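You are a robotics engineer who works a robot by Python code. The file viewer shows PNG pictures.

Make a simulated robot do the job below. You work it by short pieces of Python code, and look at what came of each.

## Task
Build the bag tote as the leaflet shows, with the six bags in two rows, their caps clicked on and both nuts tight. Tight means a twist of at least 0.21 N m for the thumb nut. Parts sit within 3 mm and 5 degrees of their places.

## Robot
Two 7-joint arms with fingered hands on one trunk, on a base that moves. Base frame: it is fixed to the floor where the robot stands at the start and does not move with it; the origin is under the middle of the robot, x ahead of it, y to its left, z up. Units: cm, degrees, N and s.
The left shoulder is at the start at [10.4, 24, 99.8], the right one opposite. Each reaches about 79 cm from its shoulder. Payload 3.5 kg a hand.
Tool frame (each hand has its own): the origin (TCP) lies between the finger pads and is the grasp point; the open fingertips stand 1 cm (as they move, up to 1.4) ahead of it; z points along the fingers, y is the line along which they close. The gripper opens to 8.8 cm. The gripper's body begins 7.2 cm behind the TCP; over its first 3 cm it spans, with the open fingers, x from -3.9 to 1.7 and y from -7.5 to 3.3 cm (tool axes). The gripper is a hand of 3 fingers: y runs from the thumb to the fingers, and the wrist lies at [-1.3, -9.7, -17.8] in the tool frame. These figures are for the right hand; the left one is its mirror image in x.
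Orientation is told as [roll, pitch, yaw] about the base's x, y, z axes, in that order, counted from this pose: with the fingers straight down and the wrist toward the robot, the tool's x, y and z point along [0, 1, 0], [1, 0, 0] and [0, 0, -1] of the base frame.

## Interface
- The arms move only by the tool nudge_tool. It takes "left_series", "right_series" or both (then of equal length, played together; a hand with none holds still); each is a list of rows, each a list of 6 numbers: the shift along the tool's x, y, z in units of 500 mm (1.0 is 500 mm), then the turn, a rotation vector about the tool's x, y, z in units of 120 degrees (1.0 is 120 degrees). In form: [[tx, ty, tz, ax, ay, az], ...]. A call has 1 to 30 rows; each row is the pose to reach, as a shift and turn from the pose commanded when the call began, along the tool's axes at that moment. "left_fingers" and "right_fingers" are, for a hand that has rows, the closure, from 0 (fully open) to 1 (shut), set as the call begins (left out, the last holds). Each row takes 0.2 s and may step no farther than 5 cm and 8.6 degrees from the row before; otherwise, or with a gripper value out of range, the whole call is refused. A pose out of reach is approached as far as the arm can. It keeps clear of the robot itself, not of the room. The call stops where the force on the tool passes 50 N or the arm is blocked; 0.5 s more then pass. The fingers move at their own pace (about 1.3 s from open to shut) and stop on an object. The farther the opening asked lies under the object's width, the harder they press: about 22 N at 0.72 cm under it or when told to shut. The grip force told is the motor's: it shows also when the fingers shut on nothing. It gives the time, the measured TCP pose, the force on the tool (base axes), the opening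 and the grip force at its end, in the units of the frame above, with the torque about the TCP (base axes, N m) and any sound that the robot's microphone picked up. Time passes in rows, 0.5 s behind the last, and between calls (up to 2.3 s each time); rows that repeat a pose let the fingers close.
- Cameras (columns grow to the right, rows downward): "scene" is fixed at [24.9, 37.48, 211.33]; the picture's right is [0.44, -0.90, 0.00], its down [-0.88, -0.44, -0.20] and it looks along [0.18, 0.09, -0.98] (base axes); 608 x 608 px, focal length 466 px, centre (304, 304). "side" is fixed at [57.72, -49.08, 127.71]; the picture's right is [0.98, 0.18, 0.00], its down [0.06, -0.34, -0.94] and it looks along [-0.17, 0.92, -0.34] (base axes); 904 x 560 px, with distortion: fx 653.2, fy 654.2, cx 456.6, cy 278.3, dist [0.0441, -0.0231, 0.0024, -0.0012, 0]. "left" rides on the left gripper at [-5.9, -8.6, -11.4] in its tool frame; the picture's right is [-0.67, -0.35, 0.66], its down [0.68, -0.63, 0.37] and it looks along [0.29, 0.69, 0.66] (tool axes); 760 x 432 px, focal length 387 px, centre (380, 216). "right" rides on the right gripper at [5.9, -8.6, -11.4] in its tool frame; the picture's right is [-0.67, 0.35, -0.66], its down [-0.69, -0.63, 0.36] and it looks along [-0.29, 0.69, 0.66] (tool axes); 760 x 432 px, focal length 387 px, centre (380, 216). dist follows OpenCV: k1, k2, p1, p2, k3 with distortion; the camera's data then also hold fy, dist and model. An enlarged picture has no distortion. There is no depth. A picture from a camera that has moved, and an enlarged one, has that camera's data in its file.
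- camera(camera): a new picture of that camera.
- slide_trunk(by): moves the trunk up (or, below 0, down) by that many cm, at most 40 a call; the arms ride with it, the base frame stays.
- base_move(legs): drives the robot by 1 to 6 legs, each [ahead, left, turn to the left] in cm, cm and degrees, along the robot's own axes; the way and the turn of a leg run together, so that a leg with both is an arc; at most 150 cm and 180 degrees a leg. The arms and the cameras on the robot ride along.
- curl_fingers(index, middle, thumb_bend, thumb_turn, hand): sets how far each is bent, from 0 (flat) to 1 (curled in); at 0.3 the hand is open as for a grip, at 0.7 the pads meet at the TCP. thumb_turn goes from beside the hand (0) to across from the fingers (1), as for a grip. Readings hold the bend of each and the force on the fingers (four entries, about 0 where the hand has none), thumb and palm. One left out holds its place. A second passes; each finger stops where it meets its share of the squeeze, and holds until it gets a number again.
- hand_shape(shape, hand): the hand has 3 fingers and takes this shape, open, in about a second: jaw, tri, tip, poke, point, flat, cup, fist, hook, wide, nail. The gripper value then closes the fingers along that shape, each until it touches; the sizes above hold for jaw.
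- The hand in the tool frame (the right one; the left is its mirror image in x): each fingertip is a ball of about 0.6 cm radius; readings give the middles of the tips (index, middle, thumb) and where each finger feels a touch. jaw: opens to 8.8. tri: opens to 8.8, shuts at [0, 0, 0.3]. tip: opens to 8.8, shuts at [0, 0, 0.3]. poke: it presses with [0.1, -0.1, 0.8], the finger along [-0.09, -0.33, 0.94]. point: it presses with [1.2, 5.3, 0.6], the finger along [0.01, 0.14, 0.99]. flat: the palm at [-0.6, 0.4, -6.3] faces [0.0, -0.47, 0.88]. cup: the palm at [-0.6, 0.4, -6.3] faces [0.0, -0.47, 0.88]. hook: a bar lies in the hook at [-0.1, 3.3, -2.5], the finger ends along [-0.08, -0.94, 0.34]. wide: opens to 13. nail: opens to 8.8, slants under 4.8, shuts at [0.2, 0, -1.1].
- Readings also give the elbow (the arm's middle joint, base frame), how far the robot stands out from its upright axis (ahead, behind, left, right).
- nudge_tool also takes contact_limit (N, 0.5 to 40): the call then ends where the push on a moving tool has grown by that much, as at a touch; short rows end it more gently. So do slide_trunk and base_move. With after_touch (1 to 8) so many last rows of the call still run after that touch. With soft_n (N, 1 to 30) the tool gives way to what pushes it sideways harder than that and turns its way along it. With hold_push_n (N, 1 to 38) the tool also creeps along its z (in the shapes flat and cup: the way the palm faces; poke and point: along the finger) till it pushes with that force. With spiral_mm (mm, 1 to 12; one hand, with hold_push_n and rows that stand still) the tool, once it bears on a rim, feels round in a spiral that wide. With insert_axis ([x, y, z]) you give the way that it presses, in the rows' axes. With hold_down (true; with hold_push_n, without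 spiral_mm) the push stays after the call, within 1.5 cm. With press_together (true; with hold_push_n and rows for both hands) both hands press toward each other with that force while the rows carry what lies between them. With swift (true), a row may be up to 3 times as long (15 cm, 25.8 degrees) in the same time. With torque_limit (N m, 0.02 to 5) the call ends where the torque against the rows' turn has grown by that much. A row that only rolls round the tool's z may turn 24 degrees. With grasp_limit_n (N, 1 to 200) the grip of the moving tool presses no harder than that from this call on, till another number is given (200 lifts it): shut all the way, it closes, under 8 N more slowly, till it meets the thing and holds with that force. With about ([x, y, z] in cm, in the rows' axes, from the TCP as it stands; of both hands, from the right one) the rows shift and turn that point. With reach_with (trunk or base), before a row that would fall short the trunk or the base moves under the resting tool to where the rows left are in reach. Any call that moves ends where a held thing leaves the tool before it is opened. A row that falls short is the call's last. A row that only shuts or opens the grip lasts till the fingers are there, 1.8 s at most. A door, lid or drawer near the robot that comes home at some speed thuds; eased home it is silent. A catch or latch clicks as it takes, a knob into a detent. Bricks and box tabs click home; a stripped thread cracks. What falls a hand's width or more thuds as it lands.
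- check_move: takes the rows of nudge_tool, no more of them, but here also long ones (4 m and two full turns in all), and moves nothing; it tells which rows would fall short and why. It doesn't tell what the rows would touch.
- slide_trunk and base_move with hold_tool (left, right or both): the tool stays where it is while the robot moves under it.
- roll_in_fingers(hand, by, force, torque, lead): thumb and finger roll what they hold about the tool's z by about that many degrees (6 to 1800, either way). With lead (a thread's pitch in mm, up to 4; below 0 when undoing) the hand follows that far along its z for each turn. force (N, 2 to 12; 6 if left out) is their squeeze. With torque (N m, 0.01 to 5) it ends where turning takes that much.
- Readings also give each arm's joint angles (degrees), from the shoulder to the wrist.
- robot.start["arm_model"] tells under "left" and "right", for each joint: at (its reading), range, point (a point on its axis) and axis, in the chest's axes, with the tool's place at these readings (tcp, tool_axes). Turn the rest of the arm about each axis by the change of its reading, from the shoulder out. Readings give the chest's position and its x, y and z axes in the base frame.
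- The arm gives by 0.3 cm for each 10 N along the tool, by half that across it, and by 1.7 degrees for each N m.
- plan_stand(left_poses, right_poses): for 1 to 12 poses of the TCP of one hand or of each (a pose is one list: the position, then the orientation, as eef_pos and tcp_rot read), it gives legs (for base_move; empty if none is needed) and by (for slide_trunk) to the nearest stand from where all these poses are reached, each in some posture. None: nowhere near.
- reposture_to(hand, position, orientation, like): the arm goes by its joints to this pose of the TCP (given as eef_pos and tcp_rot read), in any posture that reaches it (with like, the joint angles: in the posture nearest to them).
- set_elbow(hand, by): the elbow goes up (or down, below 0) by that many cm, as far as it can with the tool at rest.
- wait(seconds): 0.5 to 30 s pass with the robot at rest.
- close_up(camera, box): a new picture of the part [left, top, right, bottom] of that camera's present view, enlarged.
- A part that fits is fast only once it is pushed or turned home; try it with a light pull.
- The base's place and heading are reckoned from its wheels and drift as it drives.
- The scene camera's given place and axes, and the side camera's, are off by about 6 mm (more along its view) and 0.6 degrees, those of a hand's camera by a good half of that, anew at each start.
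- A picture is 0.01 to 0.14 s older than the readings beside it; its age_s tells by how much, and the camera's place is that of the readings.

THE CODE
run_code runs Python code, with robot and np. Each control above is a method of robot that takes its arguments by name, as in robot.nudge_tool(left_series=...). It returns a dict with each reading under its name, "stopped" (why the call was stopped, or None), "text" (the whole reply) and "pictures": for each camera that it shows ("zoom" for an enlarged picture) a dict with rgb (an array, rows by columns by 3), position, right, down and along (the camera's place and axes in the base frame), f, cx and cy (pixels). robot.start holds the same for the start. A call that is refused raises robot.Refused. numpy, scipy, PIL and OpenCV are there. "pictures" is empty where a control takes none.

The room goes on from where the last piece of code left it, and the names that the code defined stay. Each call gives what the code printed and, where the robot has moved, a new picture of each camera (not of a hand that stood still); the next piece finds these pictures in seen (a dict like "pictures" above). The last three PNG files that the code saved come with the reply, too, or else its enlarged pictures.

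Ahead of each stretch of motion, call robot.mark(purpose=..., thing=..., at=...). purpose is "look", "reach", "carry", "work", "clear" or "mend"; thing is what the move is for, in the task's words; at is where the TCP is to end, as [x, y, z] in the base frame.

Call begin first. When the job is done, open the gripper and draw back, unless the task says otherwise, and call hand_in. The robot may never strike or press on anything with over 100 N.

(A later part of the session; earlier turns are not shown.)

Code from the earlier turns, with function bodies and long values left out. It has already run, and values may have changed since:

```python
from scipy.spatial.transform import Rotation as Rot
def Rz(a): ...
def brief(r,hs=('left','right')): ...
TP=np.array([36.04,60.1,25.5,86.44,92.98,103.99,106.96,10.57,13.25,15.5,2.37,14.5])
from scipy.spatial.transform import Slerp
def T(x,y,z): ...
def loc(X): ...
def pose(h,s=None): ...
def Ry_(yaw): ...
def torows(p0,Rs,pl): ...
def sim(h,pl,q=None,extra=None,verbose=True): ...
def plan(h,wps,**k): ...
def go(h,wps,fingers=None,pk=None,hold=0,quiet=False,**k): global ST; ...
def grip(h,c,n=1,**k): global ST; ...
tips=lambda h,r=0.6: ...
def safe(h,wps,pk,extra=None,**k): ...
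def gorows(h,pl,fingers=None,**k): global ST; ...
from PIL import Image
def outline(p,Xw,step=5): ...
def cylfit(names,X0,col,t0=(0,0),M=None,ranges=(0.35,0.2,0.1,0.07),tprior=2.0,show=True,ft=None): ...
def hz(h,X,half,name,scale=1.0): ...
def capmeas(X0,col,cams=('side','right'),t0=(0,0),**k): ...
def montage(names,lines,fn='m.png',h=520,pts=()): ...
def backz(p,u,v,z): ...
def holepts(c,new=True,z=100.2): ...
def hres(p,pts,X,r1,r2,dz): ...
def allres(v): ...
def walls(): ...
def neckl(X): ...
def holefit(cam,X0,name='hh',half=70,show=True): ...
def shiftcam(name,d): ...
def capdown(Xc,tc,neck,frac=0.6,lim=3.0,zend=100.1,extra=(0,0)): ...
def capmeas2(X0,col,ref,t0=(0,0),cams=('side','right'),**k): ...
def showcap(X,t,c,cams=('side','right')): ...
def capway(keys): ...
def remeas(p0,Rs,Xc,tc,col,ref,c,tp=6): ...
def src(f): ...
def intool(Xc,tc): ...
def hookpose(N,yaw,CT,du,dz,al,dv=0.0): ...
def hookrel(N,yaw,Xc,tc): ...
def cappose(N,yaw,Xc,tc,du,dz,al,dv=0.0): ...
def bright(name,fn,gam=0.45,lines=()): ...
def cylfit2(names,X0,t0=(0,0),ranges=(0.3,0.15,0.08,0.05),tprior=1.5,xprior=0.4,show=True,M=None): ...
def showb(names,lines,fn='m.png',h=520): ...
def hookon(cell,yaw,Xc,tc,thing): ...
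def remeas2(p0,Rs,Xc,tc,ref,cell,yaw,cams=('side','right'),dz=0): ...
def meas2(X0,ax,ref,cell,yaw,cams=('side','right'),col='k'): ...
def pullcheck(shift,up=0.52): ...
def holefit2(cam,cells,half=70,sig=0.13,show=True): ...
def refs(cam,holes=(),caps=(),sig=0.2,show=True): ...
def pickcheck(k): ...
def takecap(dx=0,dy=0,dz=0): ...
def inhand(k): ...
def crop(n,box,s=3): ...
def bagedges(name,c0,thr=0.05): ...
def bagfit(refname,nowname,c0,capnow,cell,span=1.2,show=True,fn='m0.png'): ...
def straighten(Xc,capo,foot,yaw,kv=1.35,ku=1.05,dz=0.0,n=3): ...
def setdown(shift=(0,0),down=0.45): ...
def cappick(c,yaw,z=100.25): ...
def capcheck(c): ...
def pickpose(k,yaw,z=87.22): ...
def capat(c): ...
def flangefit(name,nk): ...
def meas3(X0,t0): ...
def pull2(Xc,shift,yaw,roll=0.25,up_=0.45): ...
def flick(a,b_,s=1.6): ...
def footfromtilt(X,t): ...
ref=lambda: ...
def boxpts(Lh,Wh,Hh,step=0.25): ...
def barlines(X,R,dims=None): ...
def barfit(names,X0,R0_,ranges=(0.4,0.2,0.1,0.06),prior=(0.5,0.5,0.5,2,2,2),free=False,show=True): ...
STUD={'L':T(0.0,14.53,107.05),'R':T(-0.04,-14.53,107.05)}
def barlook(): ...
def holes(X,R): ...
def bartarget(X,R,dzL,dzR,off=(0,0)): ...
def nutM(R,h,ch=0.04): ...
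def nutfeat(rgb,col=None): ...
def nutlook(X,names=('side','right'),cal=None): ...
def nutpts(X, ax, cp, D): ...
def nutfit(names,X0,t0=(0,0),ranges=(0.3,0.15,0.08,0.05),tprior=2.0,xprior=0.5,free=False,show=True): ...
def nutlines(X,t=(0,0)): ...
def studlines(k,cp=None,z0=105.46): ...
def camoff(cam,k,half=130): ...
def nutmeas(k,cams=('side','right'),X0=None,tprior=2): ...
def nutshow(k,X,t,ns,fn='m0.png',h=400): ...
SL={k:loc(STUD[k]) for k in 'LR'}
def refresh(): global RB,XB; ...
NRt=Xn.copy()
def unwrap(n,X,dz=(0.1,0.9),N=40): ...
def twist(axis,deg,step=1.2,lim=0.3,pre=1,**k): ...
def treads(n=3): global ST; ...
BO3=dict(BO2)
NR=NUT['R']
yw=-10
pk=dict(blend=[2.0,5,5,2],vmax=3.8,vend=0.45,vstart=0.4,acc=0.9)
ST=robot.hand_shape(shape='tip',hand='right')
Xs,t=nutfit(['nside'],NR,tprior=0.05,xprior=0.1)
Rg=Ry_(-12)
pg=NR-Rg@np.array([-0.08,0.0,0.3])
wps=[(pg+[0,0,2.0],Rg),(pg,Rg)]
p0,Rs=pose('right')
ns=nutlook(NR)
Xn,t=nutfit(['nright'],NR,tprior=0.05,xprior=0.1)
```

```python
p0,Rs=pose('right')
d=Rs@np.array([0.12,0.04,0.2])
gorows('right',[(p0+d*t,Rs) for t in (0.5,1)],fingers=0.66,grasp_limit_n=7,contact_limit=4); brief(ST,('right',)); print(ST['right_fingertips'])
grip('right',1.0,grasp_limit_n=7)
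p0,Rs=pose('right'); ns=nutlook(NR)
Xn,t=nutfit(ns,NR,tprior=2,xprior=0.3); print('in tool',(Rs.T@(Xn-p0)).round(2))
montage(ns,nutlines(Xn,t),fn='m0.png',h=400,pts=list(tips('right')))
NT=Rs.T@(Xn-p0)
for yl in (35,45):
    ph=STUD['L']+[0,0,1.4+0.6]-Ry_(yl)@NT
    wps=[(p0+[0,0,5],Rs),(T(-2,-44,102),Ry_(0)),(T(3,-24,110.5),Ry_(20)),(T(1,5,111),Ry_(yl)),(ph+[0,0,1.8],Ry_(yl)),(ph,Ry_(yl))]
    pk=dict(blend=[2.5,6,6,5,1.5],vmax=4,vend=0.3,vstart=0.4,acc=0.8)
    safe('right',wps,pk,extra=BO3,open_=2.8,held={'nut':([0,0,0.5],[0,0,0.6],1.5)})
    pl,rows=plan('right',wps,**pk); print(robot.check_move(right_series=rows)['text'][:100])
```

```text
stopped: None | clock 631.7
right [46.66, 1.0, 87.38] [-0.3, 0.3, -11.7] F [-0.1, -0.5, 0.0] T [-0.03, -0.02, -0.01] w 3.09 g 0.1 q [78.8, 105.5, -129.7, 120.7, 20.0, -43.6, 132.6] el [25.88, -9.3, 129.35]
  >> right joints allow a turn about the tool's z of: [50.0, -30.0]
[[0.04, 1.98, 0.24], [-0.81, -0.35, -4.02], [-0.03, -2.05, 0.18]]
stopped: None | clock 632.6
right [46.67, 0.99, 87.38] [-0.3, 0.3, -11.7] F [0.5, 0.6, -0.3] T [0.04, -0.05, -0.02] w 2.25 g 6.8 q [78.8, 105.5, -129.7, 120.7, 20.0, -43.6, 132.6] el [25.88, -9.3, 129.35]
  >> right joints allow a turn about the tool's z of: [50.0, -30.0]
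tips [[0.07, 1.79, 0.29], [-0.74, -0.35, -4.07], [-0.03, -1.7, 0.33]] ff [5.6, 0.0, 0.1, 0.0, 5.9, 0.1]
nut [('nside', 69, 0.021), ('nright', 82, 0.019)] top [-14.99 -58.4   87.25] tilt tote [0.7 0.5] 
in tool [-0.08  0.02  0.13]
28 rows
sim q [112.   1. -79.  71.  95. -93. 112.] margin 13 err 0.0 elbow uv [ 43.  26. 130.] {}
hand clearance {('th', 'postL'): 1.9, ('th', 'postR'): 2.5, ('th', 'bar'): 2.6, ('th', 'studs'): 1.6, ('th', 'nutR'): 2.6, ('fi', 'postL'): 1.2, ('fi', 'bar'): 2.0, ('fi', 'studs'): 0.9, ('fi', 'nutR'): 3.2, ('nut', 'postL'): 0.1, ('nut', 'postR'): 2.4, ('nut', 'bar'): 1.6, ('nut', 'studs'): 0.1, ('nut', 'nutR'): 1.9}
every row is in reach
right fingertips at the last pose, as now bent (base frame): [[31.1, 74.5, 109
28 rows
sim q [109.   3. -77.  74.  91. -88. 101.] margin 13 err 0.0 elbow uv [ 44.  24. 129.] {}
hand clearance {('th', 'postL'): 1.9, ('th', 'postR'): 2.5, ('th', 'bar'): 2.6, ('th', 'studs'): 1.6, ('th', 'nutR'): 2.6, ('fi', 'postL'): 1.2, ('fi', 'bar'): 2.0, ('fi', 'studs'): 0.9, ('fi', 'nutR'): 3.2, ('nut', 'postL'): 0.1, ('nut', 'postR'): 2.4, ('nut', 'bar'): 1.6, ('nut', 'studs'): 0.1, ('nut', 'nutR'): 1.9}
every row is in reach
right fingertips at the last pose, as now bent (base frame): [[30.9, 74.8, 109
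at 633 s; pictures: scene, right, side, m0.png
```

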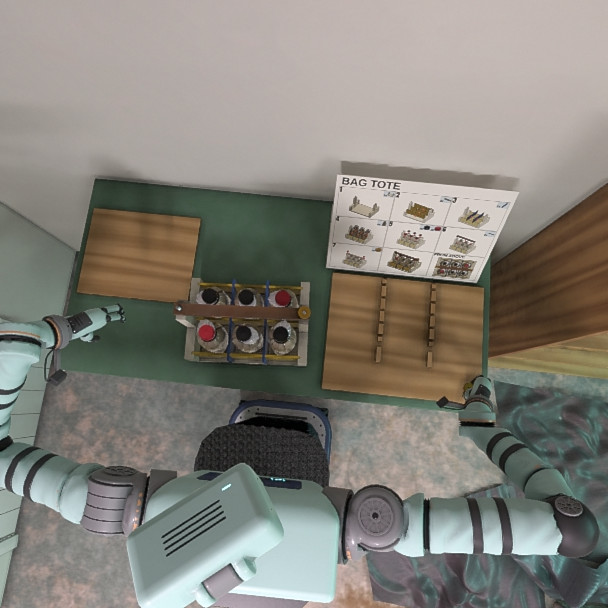

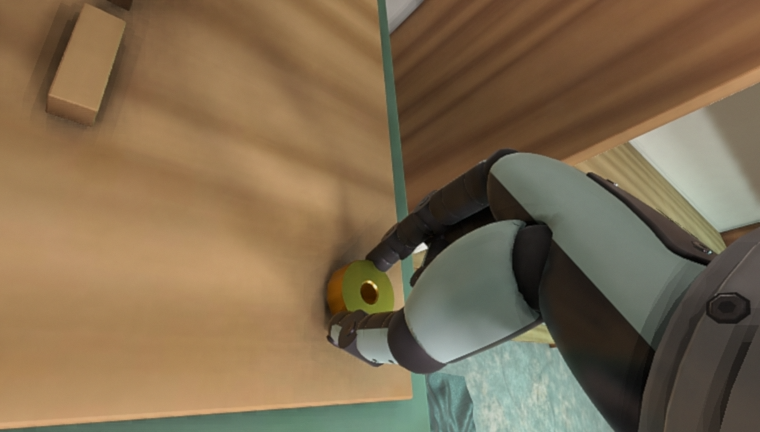

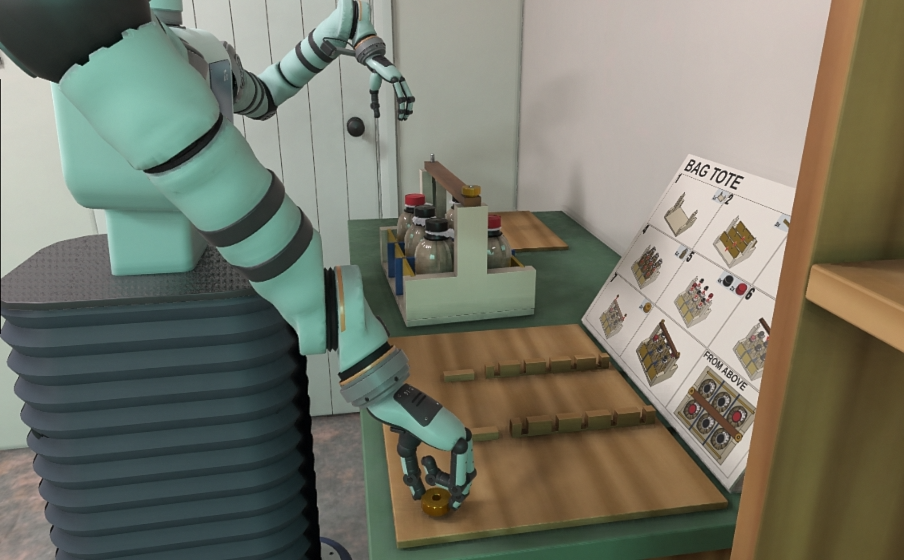

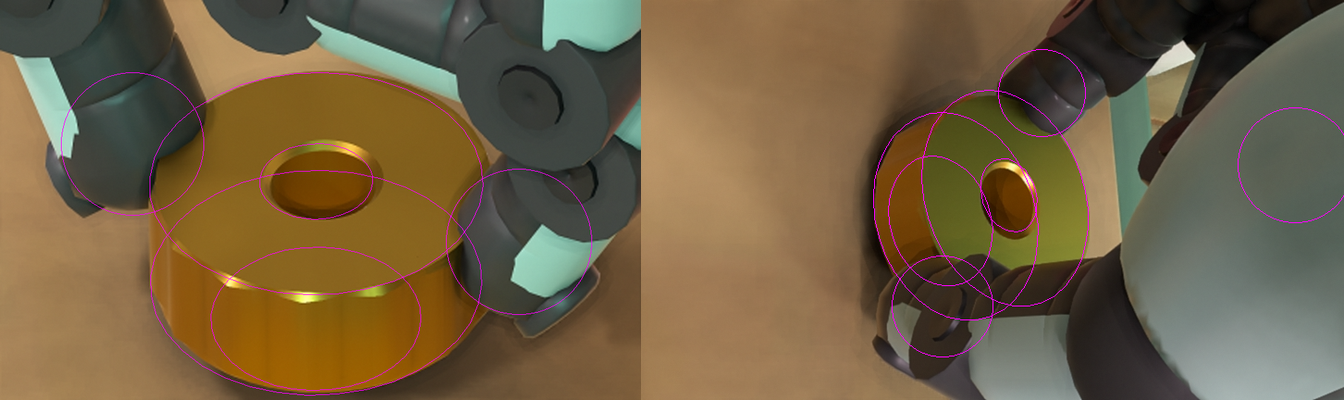

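```python
p0,Rs=pose('right'); NT=np.array([-0.05,0.02,0.05]); yl=56
ph=STUD['L']+[0,0,1.4+0.75]-Ry_(yl)@NT
wps=[(p0+[0,0,5],Rs),(T(-2,-44,102),Ry_(0)),(T(3.5,-24,111.3),Ry_(22)),(T(1,5,111.5),Ry_(yl-4)),(ph+[0,0,1.8],Ry_(yl)),(ph,Ry_(yl))]
pk=dict(blend=[2.5,6,6,5,1.5],vmax=4,vend=0.3,vstart=0.35,acc=0.75)
safe('right',wps,pk,extra=BO3,open_=2.8,held={'nut':([0,0,0.5],[0,0,0.6],1.5)})
pl,rows=plan('right',wps,**pk); print(robot.check_move(right_series=rows)['text'][:100])
assert len(rows)<=30
robot.mark(purpose='carry',thing='thumb nut',at=[float(v) for v in np.r_[STUD['L'][:2],107.3].round(1)])
go('right',wps,pk=pk); print(ST['right_fingertips'])
Xn,t,ns=nutmeas('L',cams=('side','right','left')); nutshow('L',Xn,t,ns); nutshow('L',Xn,t,ns[2:],fn='m1.png')
```

```text
29 rows
sim q [106.   6. -75.  76.  89. -82.  87.] margin 13 err 0.0 elbow uv [ 45.  23. 128.] {}
hand clearance {('th', 'postL'): 1.9, ('th', 'postR'): 3.3, ('th', 'bar'): 2.6, ('th', 'studs'): 1.6, ('th', 'nutR'): 3.3, ('fi', 'postL'): 1.3, ('fi', 'bar'): 2.0, ('fi', 'studs'): 1.0, ('nut', 'postL'): 0.2, ('nut', 'postR'): 3.2, ('nut', 'bar'): 1.7, ('nut', 'studs'): 0.1, ('nut', 'nutR'): 2.7}
every row is in reach
right fingertips at the last pose, as now bent (base frame): [[30.6, 74.9, 109
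stopped: None | clock 639.6
right [29.91, 73.32, 109.68] [-0.3, -0.2, 55.7] F [0.6, 0.8, -0.6] T [-0.05, -0.01, 0.0] w 2.16 g 6.9 q [114.9, 8.9, -84.7, 78.9, 94.5, -71.8, 88.8] el [33.25, 37.09, 132.34]
  >> right joints allow a turn about the tool's z of: [20.0, -90.0]
[[0.02, 1.77, 0.35], [-0.69, -0.26, -4.91], [-0.03, -1.7, 0.33]]
right cam off [0.03 0.1  0.01]
left cam off [ 0.09  0.05 -0.04]
nut [('nside', 114, 0.007), ('nright', 68, 0.013), ('nleft', 89, 0.009)] top [  0.29  14.45 109.59] tilt tote [0.7 0.6] 
nut bottom minus stud tip [ 0.28 -0.06  1.14] top in tool [0.02 0.14 0.09] gap to bar 2.72
at 640 s; pictures: scene, right, side, m0.png, m1.png
```

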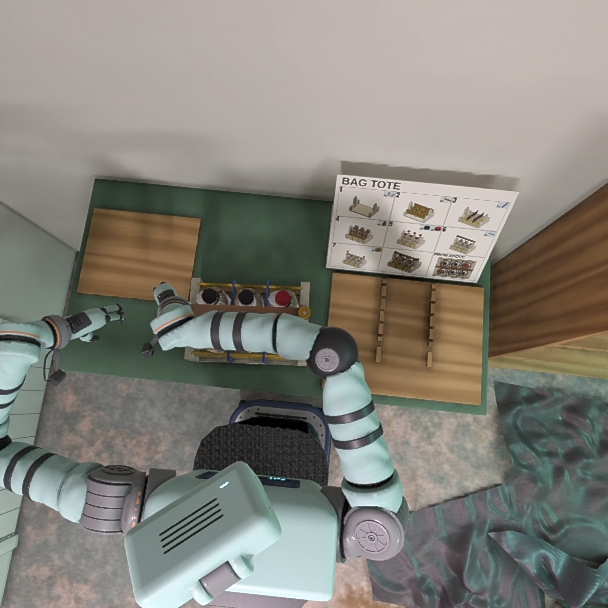

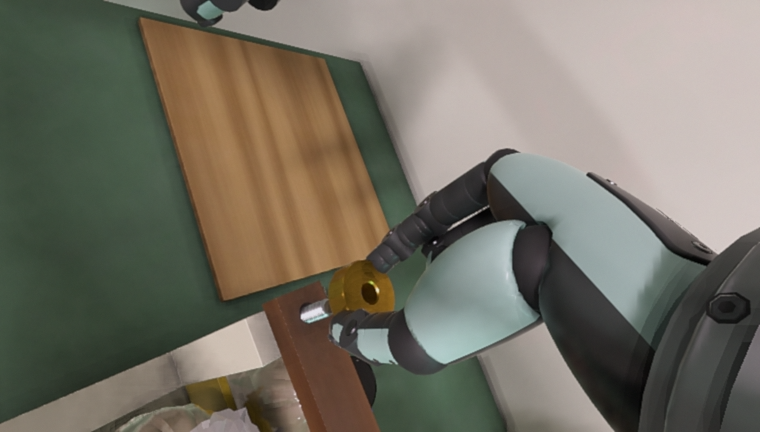

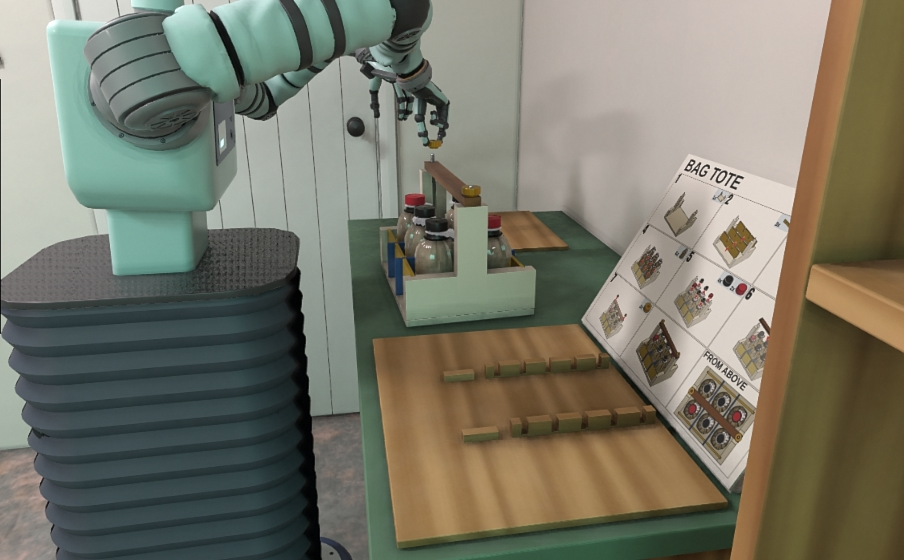

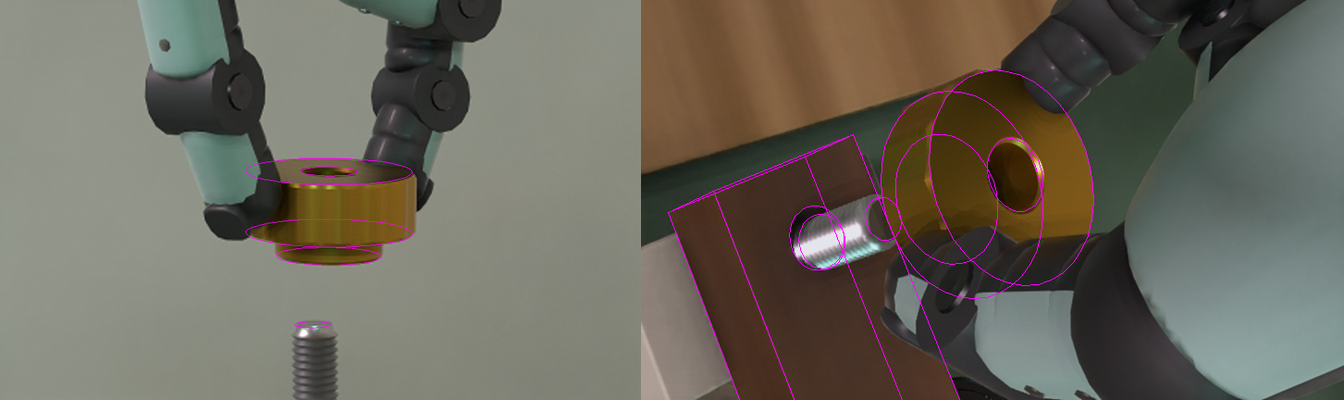

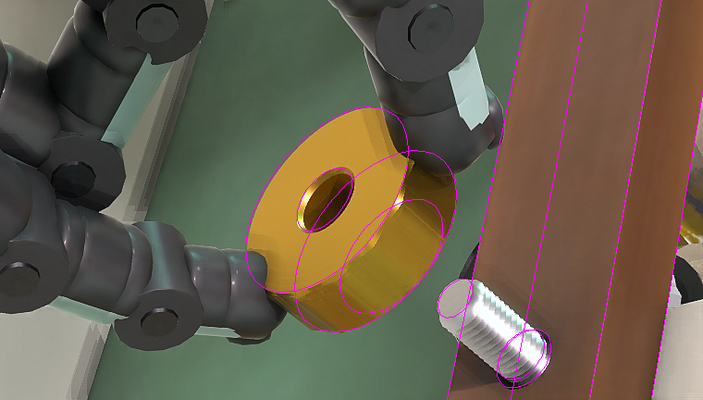

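```python
p0,Rs=pose('right'); NT=Rs.T@(Xn-p0); STUD['L']=STUD['L']+Rz(TP[2])@[0.025,0,0]; SL['L']=loc(STUD['L'])
d=Rz(TP[2])@np.array([-0.22,0.05,-0.85])
gorows('right',[(p0+d*t,Rs) for t in (0.35,0.75,1)]); brief(ST,('right',))
Xn,t,ns=nutmeas('L',cams=('side','left','right')); nutshow('L',Xn,t,ns)
```

```text
stopped: None | clock 640.6
right [29.56, 73.32, 108.51] [-0.3, -0.2, 55.7] F [0.3, -0.5, -0.9] T [-0.02, 0.02, 0.0] w 2.16 g 6.9 q [114.1, 8.2, -85.4, 79.1, 93.1, -71.2, 89.7] el [33.45, 37.17, 131.87]
  >> right joints allow a turn about the tool's z of: [20.0, -90.0]
left cam off [ 0.1   0.05 -0.04]
right cam off [ 0.01  0.05 -0.07]
nut [('nside', 113, 0.006), ('nleft', 87, 0.01), ('nright', 68, 0.016)] top [  0.14  14.57 108.49] tilt tote [0.8 0.8] 
nut bottom minus stud tip [0.1  0.06 0.04] top in tool [-0.09  0.27  0.02] gap to bar 1.62
at 641 s; pictures: scene, right, side, m0.png
```

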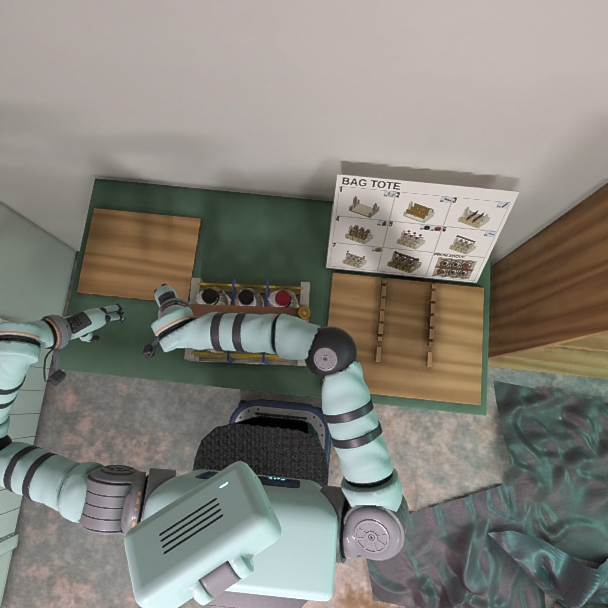

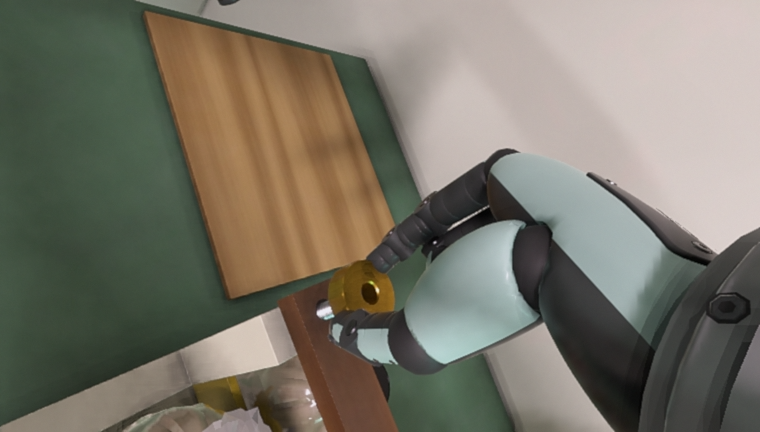

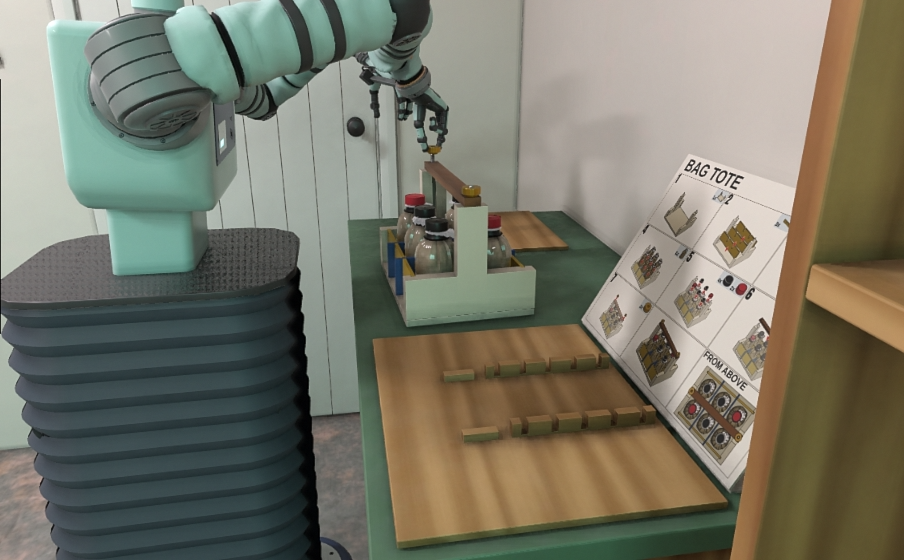

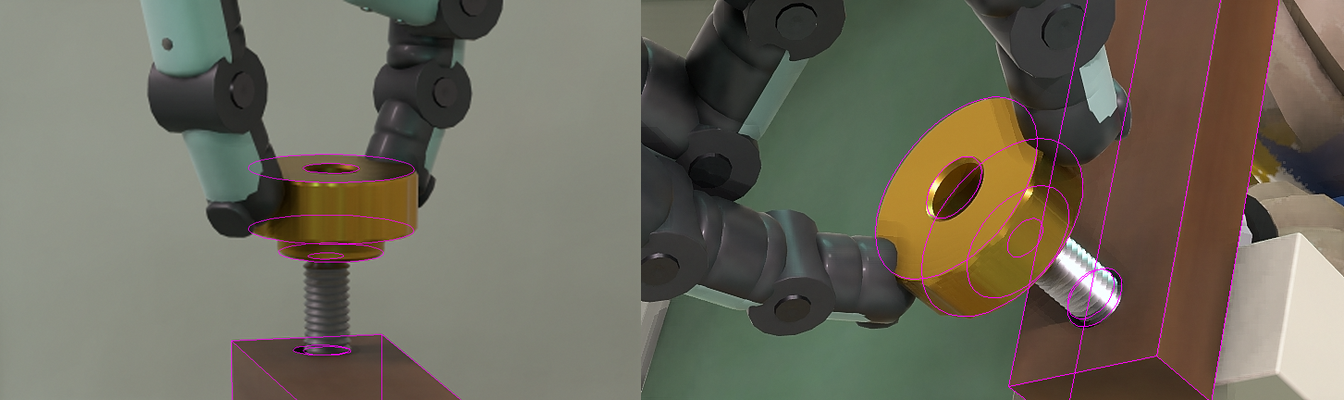

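```python
p0,Rs=pose('right'); NT=Rs.T@(Xn-p0)
d=Rz(TP[2])@np.array([-0.07,-0.045,0])
gorows('right',[(p0+d+[0,0,-z],Rs) for z in (0.0,0.12,0.27,0.45,0.63,0.8,0.95,1.08,1.2,1.32,1.44)],contact_limit=2.5); brief(ST,('right',)); print(ST['right_fingertips'])
Xn,t,ns=nutmeas('L',cams=('side','left','right')); nutshow('L',Xn,t,ns)
```

```text
stopped: stopped in row 10 (right hand): the force on the tool changed by as much as was asked; the commanded pose now lies on the row's line, as far along as the tool got | clock 643.1
right [29.43, 73.27, 107.54] [-0.3, -0.2, 55.7] F [2.5, 1.0, -0.3] T [-0.03, -0.01, 0.02] w 2.08 g 7.2 q [113.3, 7.8, -86.2, 79.9, 91.5, -70.7, 91.0] el [33.41, 37.73, 131.32]
  >> right joints allow a turn about the tool's z of: [20.0, -90.0] | stopped in row 10 (right hand): the force on the tool changed by as much as was asked; the commanded pose now lies on the row's line, as far along as the tool got
[[0.03, 1.79, 0.38], [-0.69, -0.26, -4.91], [-0.09, -1.75, 0.25]]
left cam off [ 0.09  0.06 -0.04]
right cam off [-0.01 -0.01 -0.08]
nut [('nside', 106, 0.005), ('nleft', 89, 0.013), ('nright', 71, 0.015)] top [  0.03  14.52 107.38] tilt tote [-0.1 -0.4] 
nut bottom minus stud tip [ 0.01 -0.01 -1.07] top in tool [-0.15  0.26  0.16] gap to bar 0.51
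at 643 s; pictures: scene, right, side, m0.png
```

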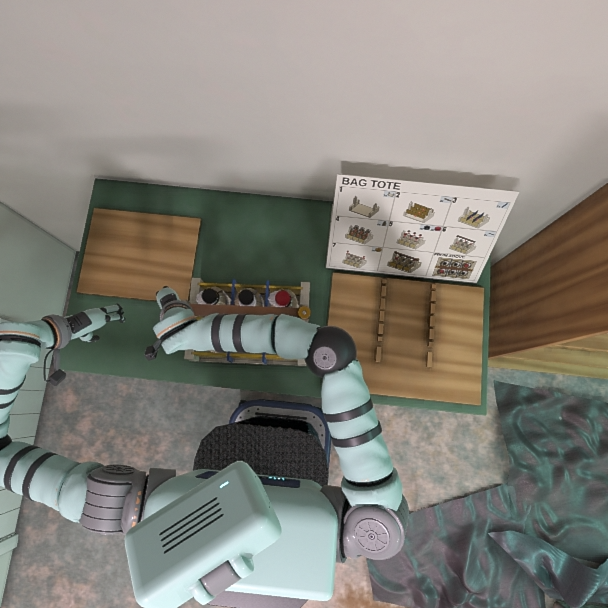

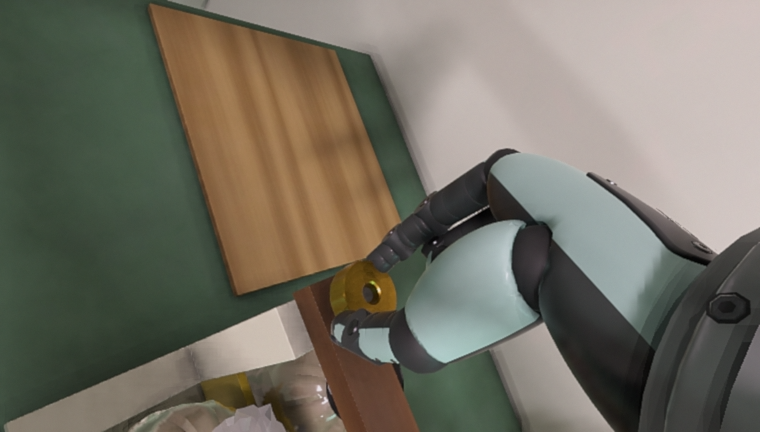

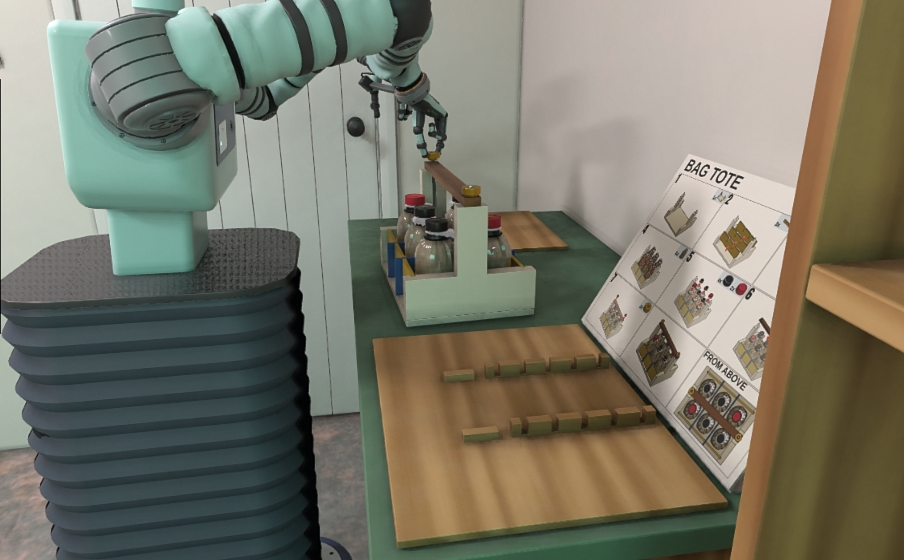

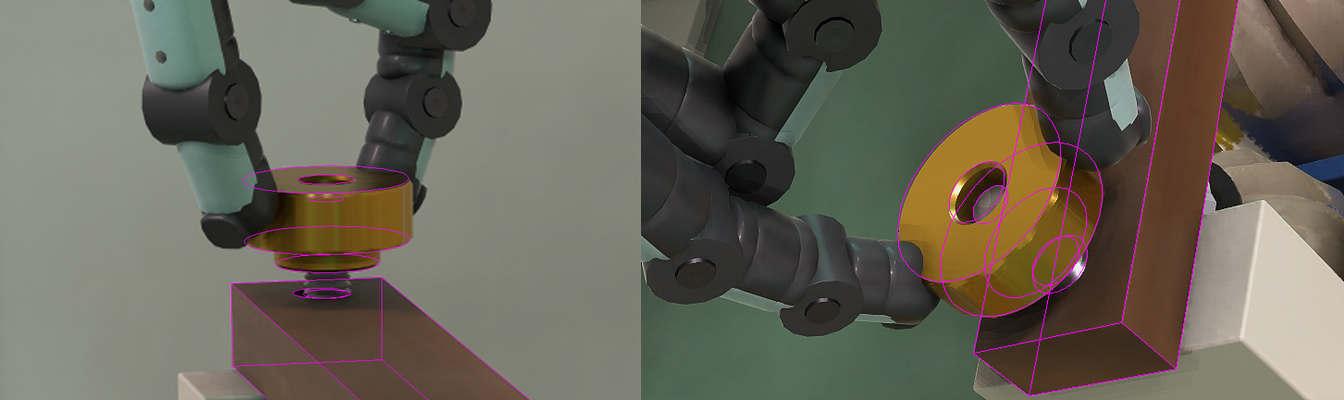

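```python
robot.mark(purpose='work',thing='thumb nut',at=[float(v) for v in np.r_[STUD['L'][:2],106.9].round(1)])
ST=robot.roll_in_fingers(hand='right',by=1050,lead=1.25,torque=0.06); brief(ST,('right',)); print(ST['right_fingertips'])
Xn,t,ns=nutmeas('L',cams=('side','left','right'),X0=Xn-[0,0,.35]); nutshow('L',Xn,t,ns)
```

```text
stopped: None | clock 694.7
right [29.34, 73.14, 107.17] [-0.3, -0.2, 55.7] F [0.1, 0.5, 0.0] T [0.02, 0.02, 0.04] w 2.46 g 0.0 q [113.1, 7.7, -86.4, 80.1, 91.1, -70.5, 91.3] el [33.55, 37.2, 130.92]
  >> fingers rolled: 1050.0 | strokes: 26
[[0.56, 2.01, 0.33], [-0.69, -0.36, -4.32], [-0.51, -1.96, 0.38]]
left cam off [ 0.1   0.06 -0.04]
right cam off [ 0.02 -0.07 -0.04]
nut [('nside', 117, 0.007), ('nleft', 104, 0.012), ('nright', 73, 0.014)] top [  0.02  14.51 106.94] tilt tote [ 0.2 -0.3] 
nut bottom minus stud tip [ 0.   -0.02 -1.51] top in tool [-0.16  0.4   0.24] gap to bar 0.07
at 695 s; pictures: scene, right, side, m0.png
```

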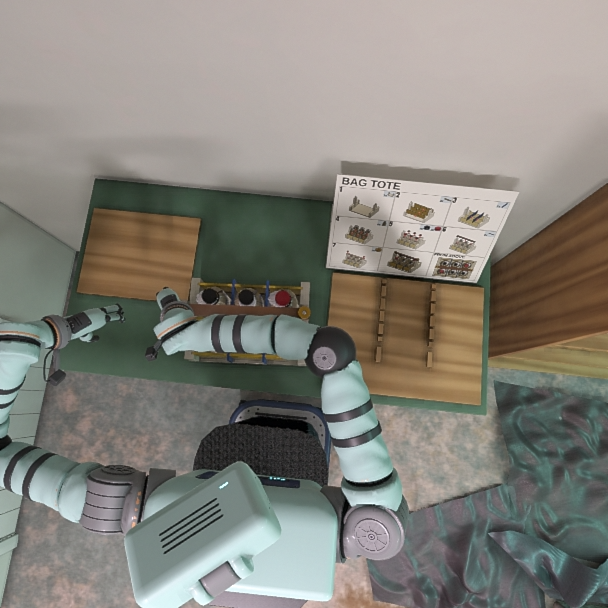

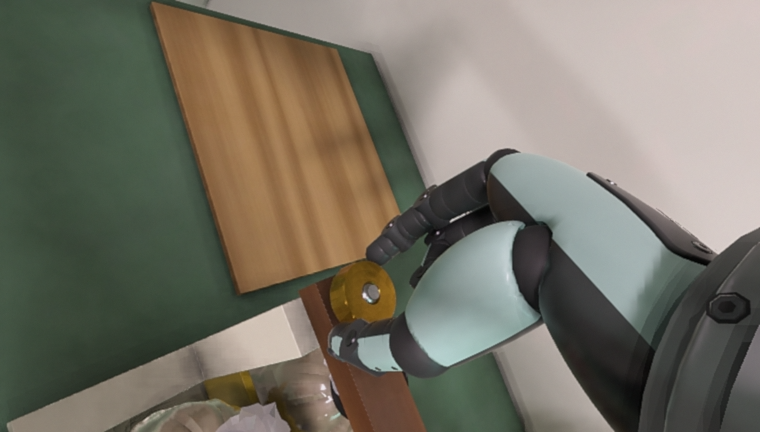

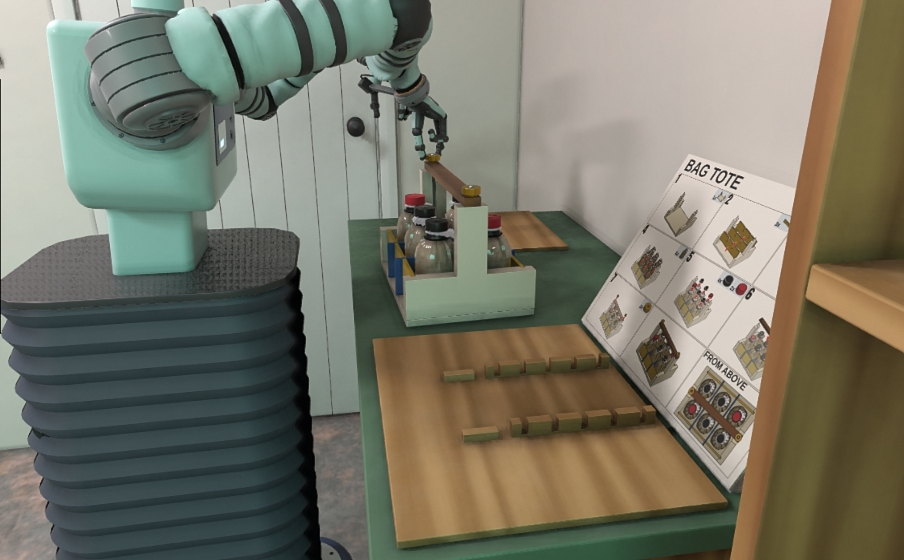

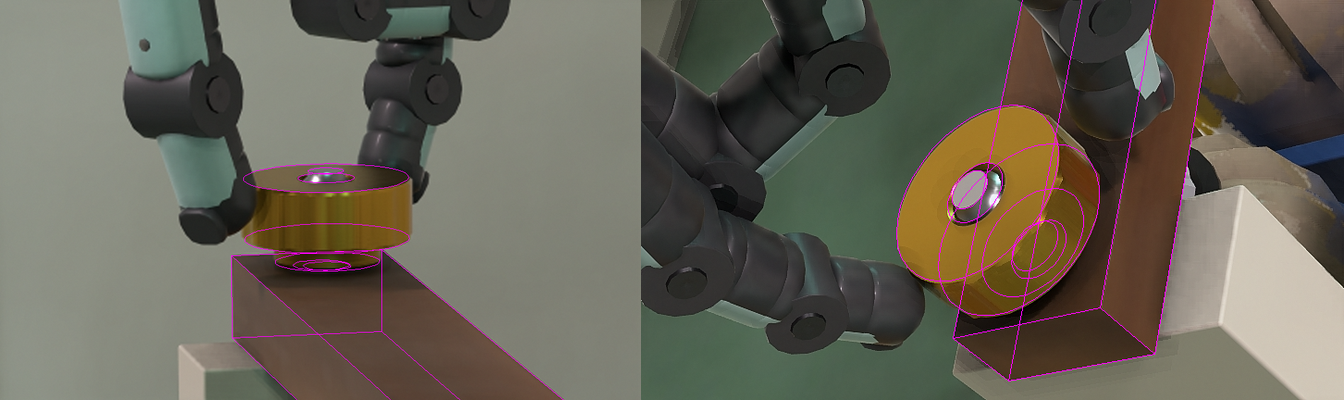

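```python
ST=robot.roll_in_fingers(hand='right',by=330,lead=1.25,torque=0.06); brief(ST,('right',)); print(ST['right_fingertips'])
Xn,t,ns=nutmeas('L',cams=('side','left','right'),X0=Xn-[0,0,.07]); nutshow('L',Xn,t,ns)
```

```text
stopped: the twist at the wrist rose to the torque asked for | clock 707.9
right [29.31, 73.31, 107.06] [-0.4, -0.2, 55.7] F [-0.8, -0.3, 0.2] T [0.02, -0.01, -0.03] w 3.18 g 0.1 q [113.0, 7.6, -86.5, 80.0, 90.9, -70.5, 91.4] el [33.06, 37.33, 130.81]
  >> fingers rolled: 199.0 | strokes: 5 | stopped: the twist at the wrist rose to the torque asked for
[[0.02, 2.3, 0.29], [-0.7, -0.16, -4.17], [0.13, -1.99, 0.14]]
left cam off [ 0.01  0.08 -0.14]
right cam off [-0.04 -0.06 -0.03]
nut [('nside', 118, 0.013), ('nleft', 108, 0.015), ('nright', 56, 0.021)] top [  0.03  14.53 106.87] tilt tote [ 0.  -0.3] 
nut bottom minus stud tip [ 0.01 -0.   -1.58] top in tool [-0.27  0.3   0.2 ] gap to bar -0.0
at 708 s; pictures: scene, right, side, m0.png
```

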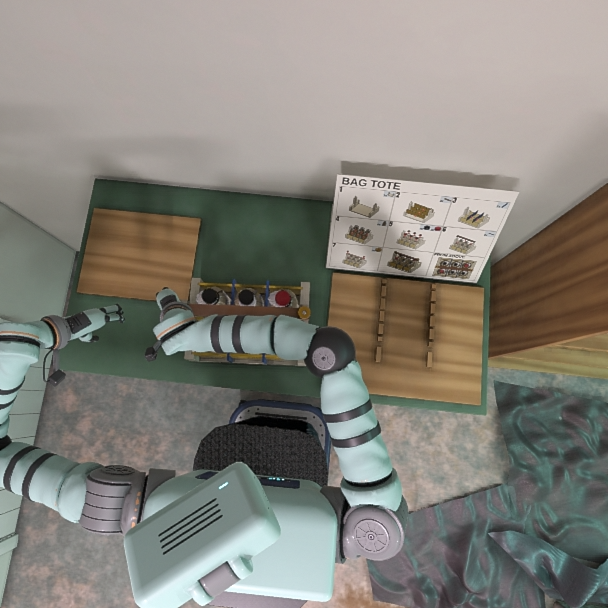

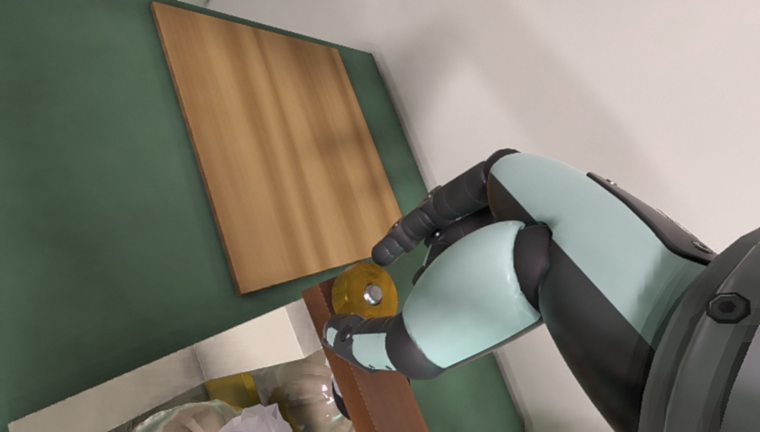

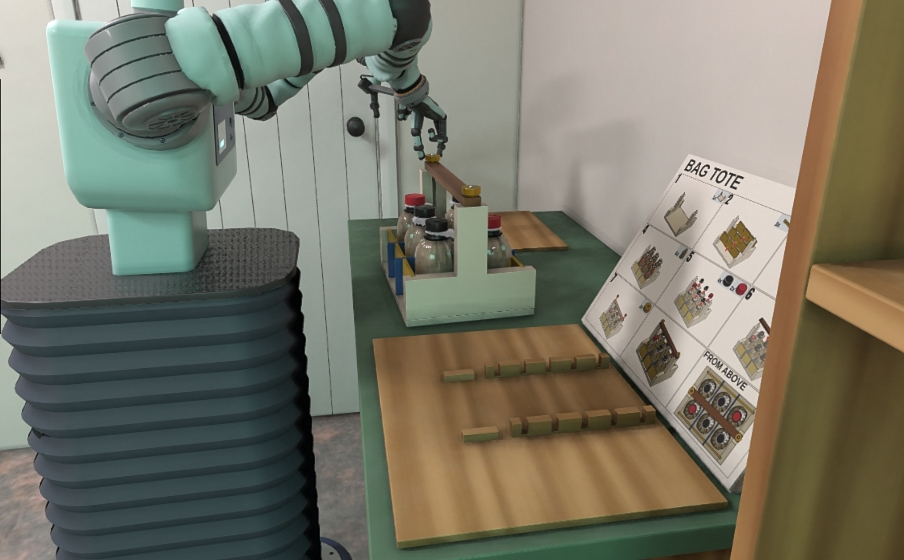

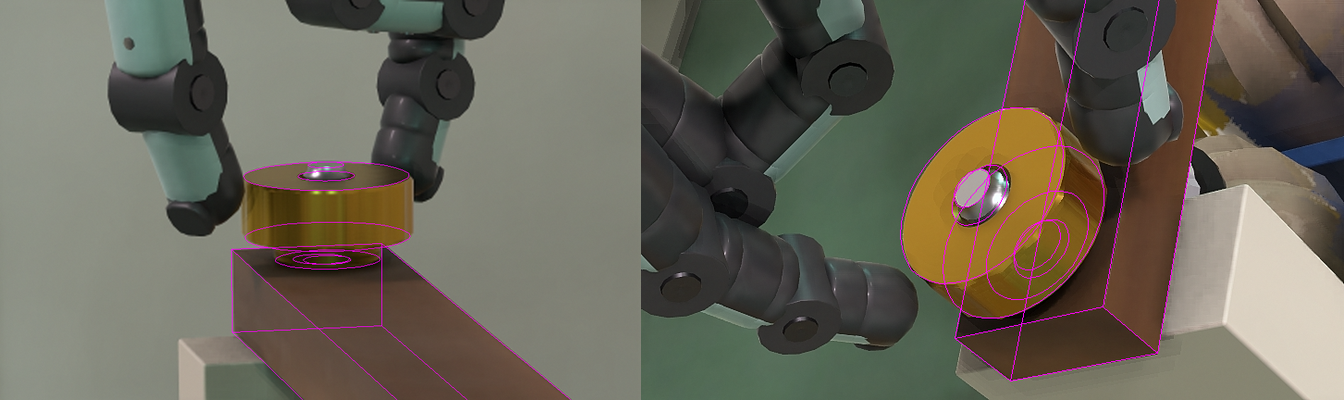

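```python
p0,Rs=pose('right'); NLt=Xn.copy(); NLt[:2]=(Xn[:2]+STUD['L'][:2])/2
Rg=Ry_(80); NJ=np.array([-0.08,0,-0.15]); pg=NLt-Rg@NJ
wps=[(p0+[0,0,1.2],Rs),(pg+[0,0,2.5],Rg)]
sl=Slerp([0,1],Rot.from_matrix([Rs,Rg]))
pl=[(p0+[0,0,0.4],Rs)]+[(p0+(pg-p0)*s+[0,0,z],sl(s).as_matrix()) for s,z in ((0.1,1.0),(0.35,1.7),(0.65,2.2),(0.9,2.45),(1,2.5))]
test=pl+[(pg,Rg)]+[(pg,Ry_(a)) for a in range(75,34,-5)]
sim('right',test); print(robot.check_move(right_series=torows(p0,Rs,test))['text'][:400])
```

```text
sim q [112.   1. -83.  72.  94. -89. 114.] margin 24 err 0.0 elbow uv [ 43.  26. 129.] {('palm', 'postL'): np.float64(3.8)}
every row is in reach
right fingertips at the last pose, as now bent (base frame): [[31.6, 74.7, 106.3], [30.0, 72.7, 110.8], [28.0, 72.4, 106.4]]
at 708 s; pictures: scene, side
```

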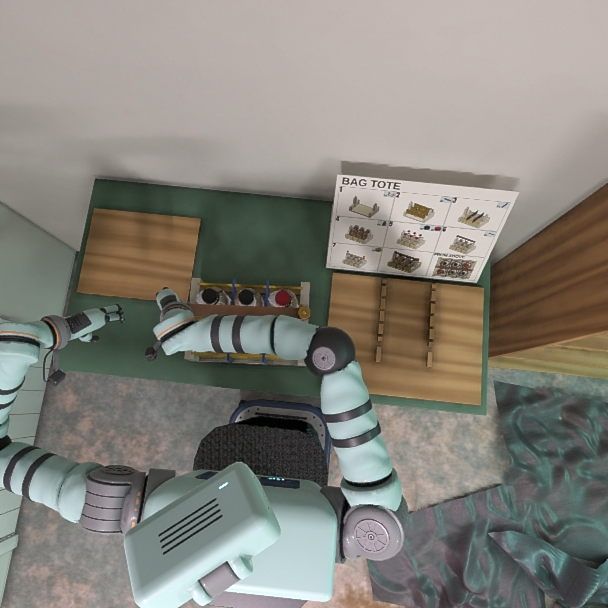

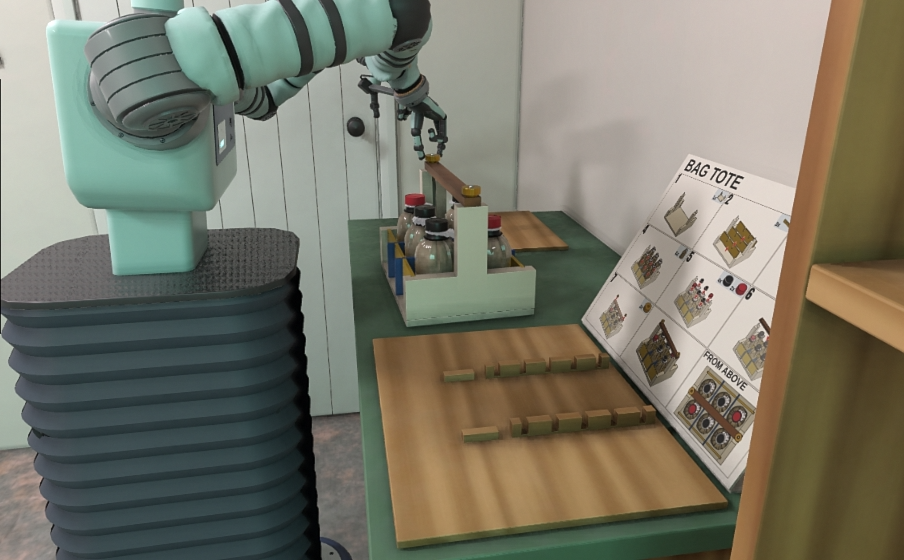

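```python
robot.mark(purpose='reach',thing='thumb nut',at=[float(v) for v in pg.round(1)])
gorows('right',pl); 
ST=robot.hand_shape(shape='jaw',hand='right'); brief(ST,('right',))
p0,Rs=pose('right'); print('nut top in tool',(Rs.T@(NLt-p0)).round(2))
go('right',[(pg+[0,0,0.15],Rg)],fingers=0.55,pk=dict(n=6,vmax=0.6,vstart=0.3,vend=0.2),contact_limit=4); print(ST['right_fingertips'])
Xn,t,ns=nutmeas('L',cams=('side','left','right'),X0=NLt); nutshow('L',Xn,t,ns)
```

```text
stopped: None | clock 710.4
right [29.85, 73.4, 109.12] [0.1, -0.4, 80.2] F [-0.4, 0.7, -0.8] T [0.0, 0.02, -0.01] w 8.07 g 0.0 q [105.8, 11.7, -77.7, 78.2, 96.4, -63.0, 53.3] el [35.64, 35.34, 128.91]
nut top in tool [ 0.15 -0.04  2.25]
stopped: None | clock 712.2
right [29.53, 73.41, 106.8] [0.3, 0.4, 80.1] F [0.9, -0.4, -0.7] T [0.0, -0.02, -0.01] w 3.94 g 0.2 q [104.1, 10.3, -79.1, 77.7, 94.4, -62.1, 53.9] el [35.95, 35.6, 127.5]
  >> right joints allow a turn about the tool's z of: [40.0, -60.0]
[[0.49, 2.61, 0.4], [-0.91, 2.6, 0.33], [0.0, -2.6, 0.25]]
left cam off [ 0.08 -0.05  0.  ]
right cam off [ 0.06 -0.19 -0.03]
nut [('nside', 85, 0.02), ('nleft', 110, 0.016), ('nright', 91, 0.015)] top [  0.    14.52 106.87] tilt tote [ 0.1 -0.9] 
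nut bottom minus stud tip [ 0.   -0.01 -1.58] top in tool [-0.15  0.   -0.07] gap to bar 0.0
at 712 s; pictures: scene, right, side, m0.png
```

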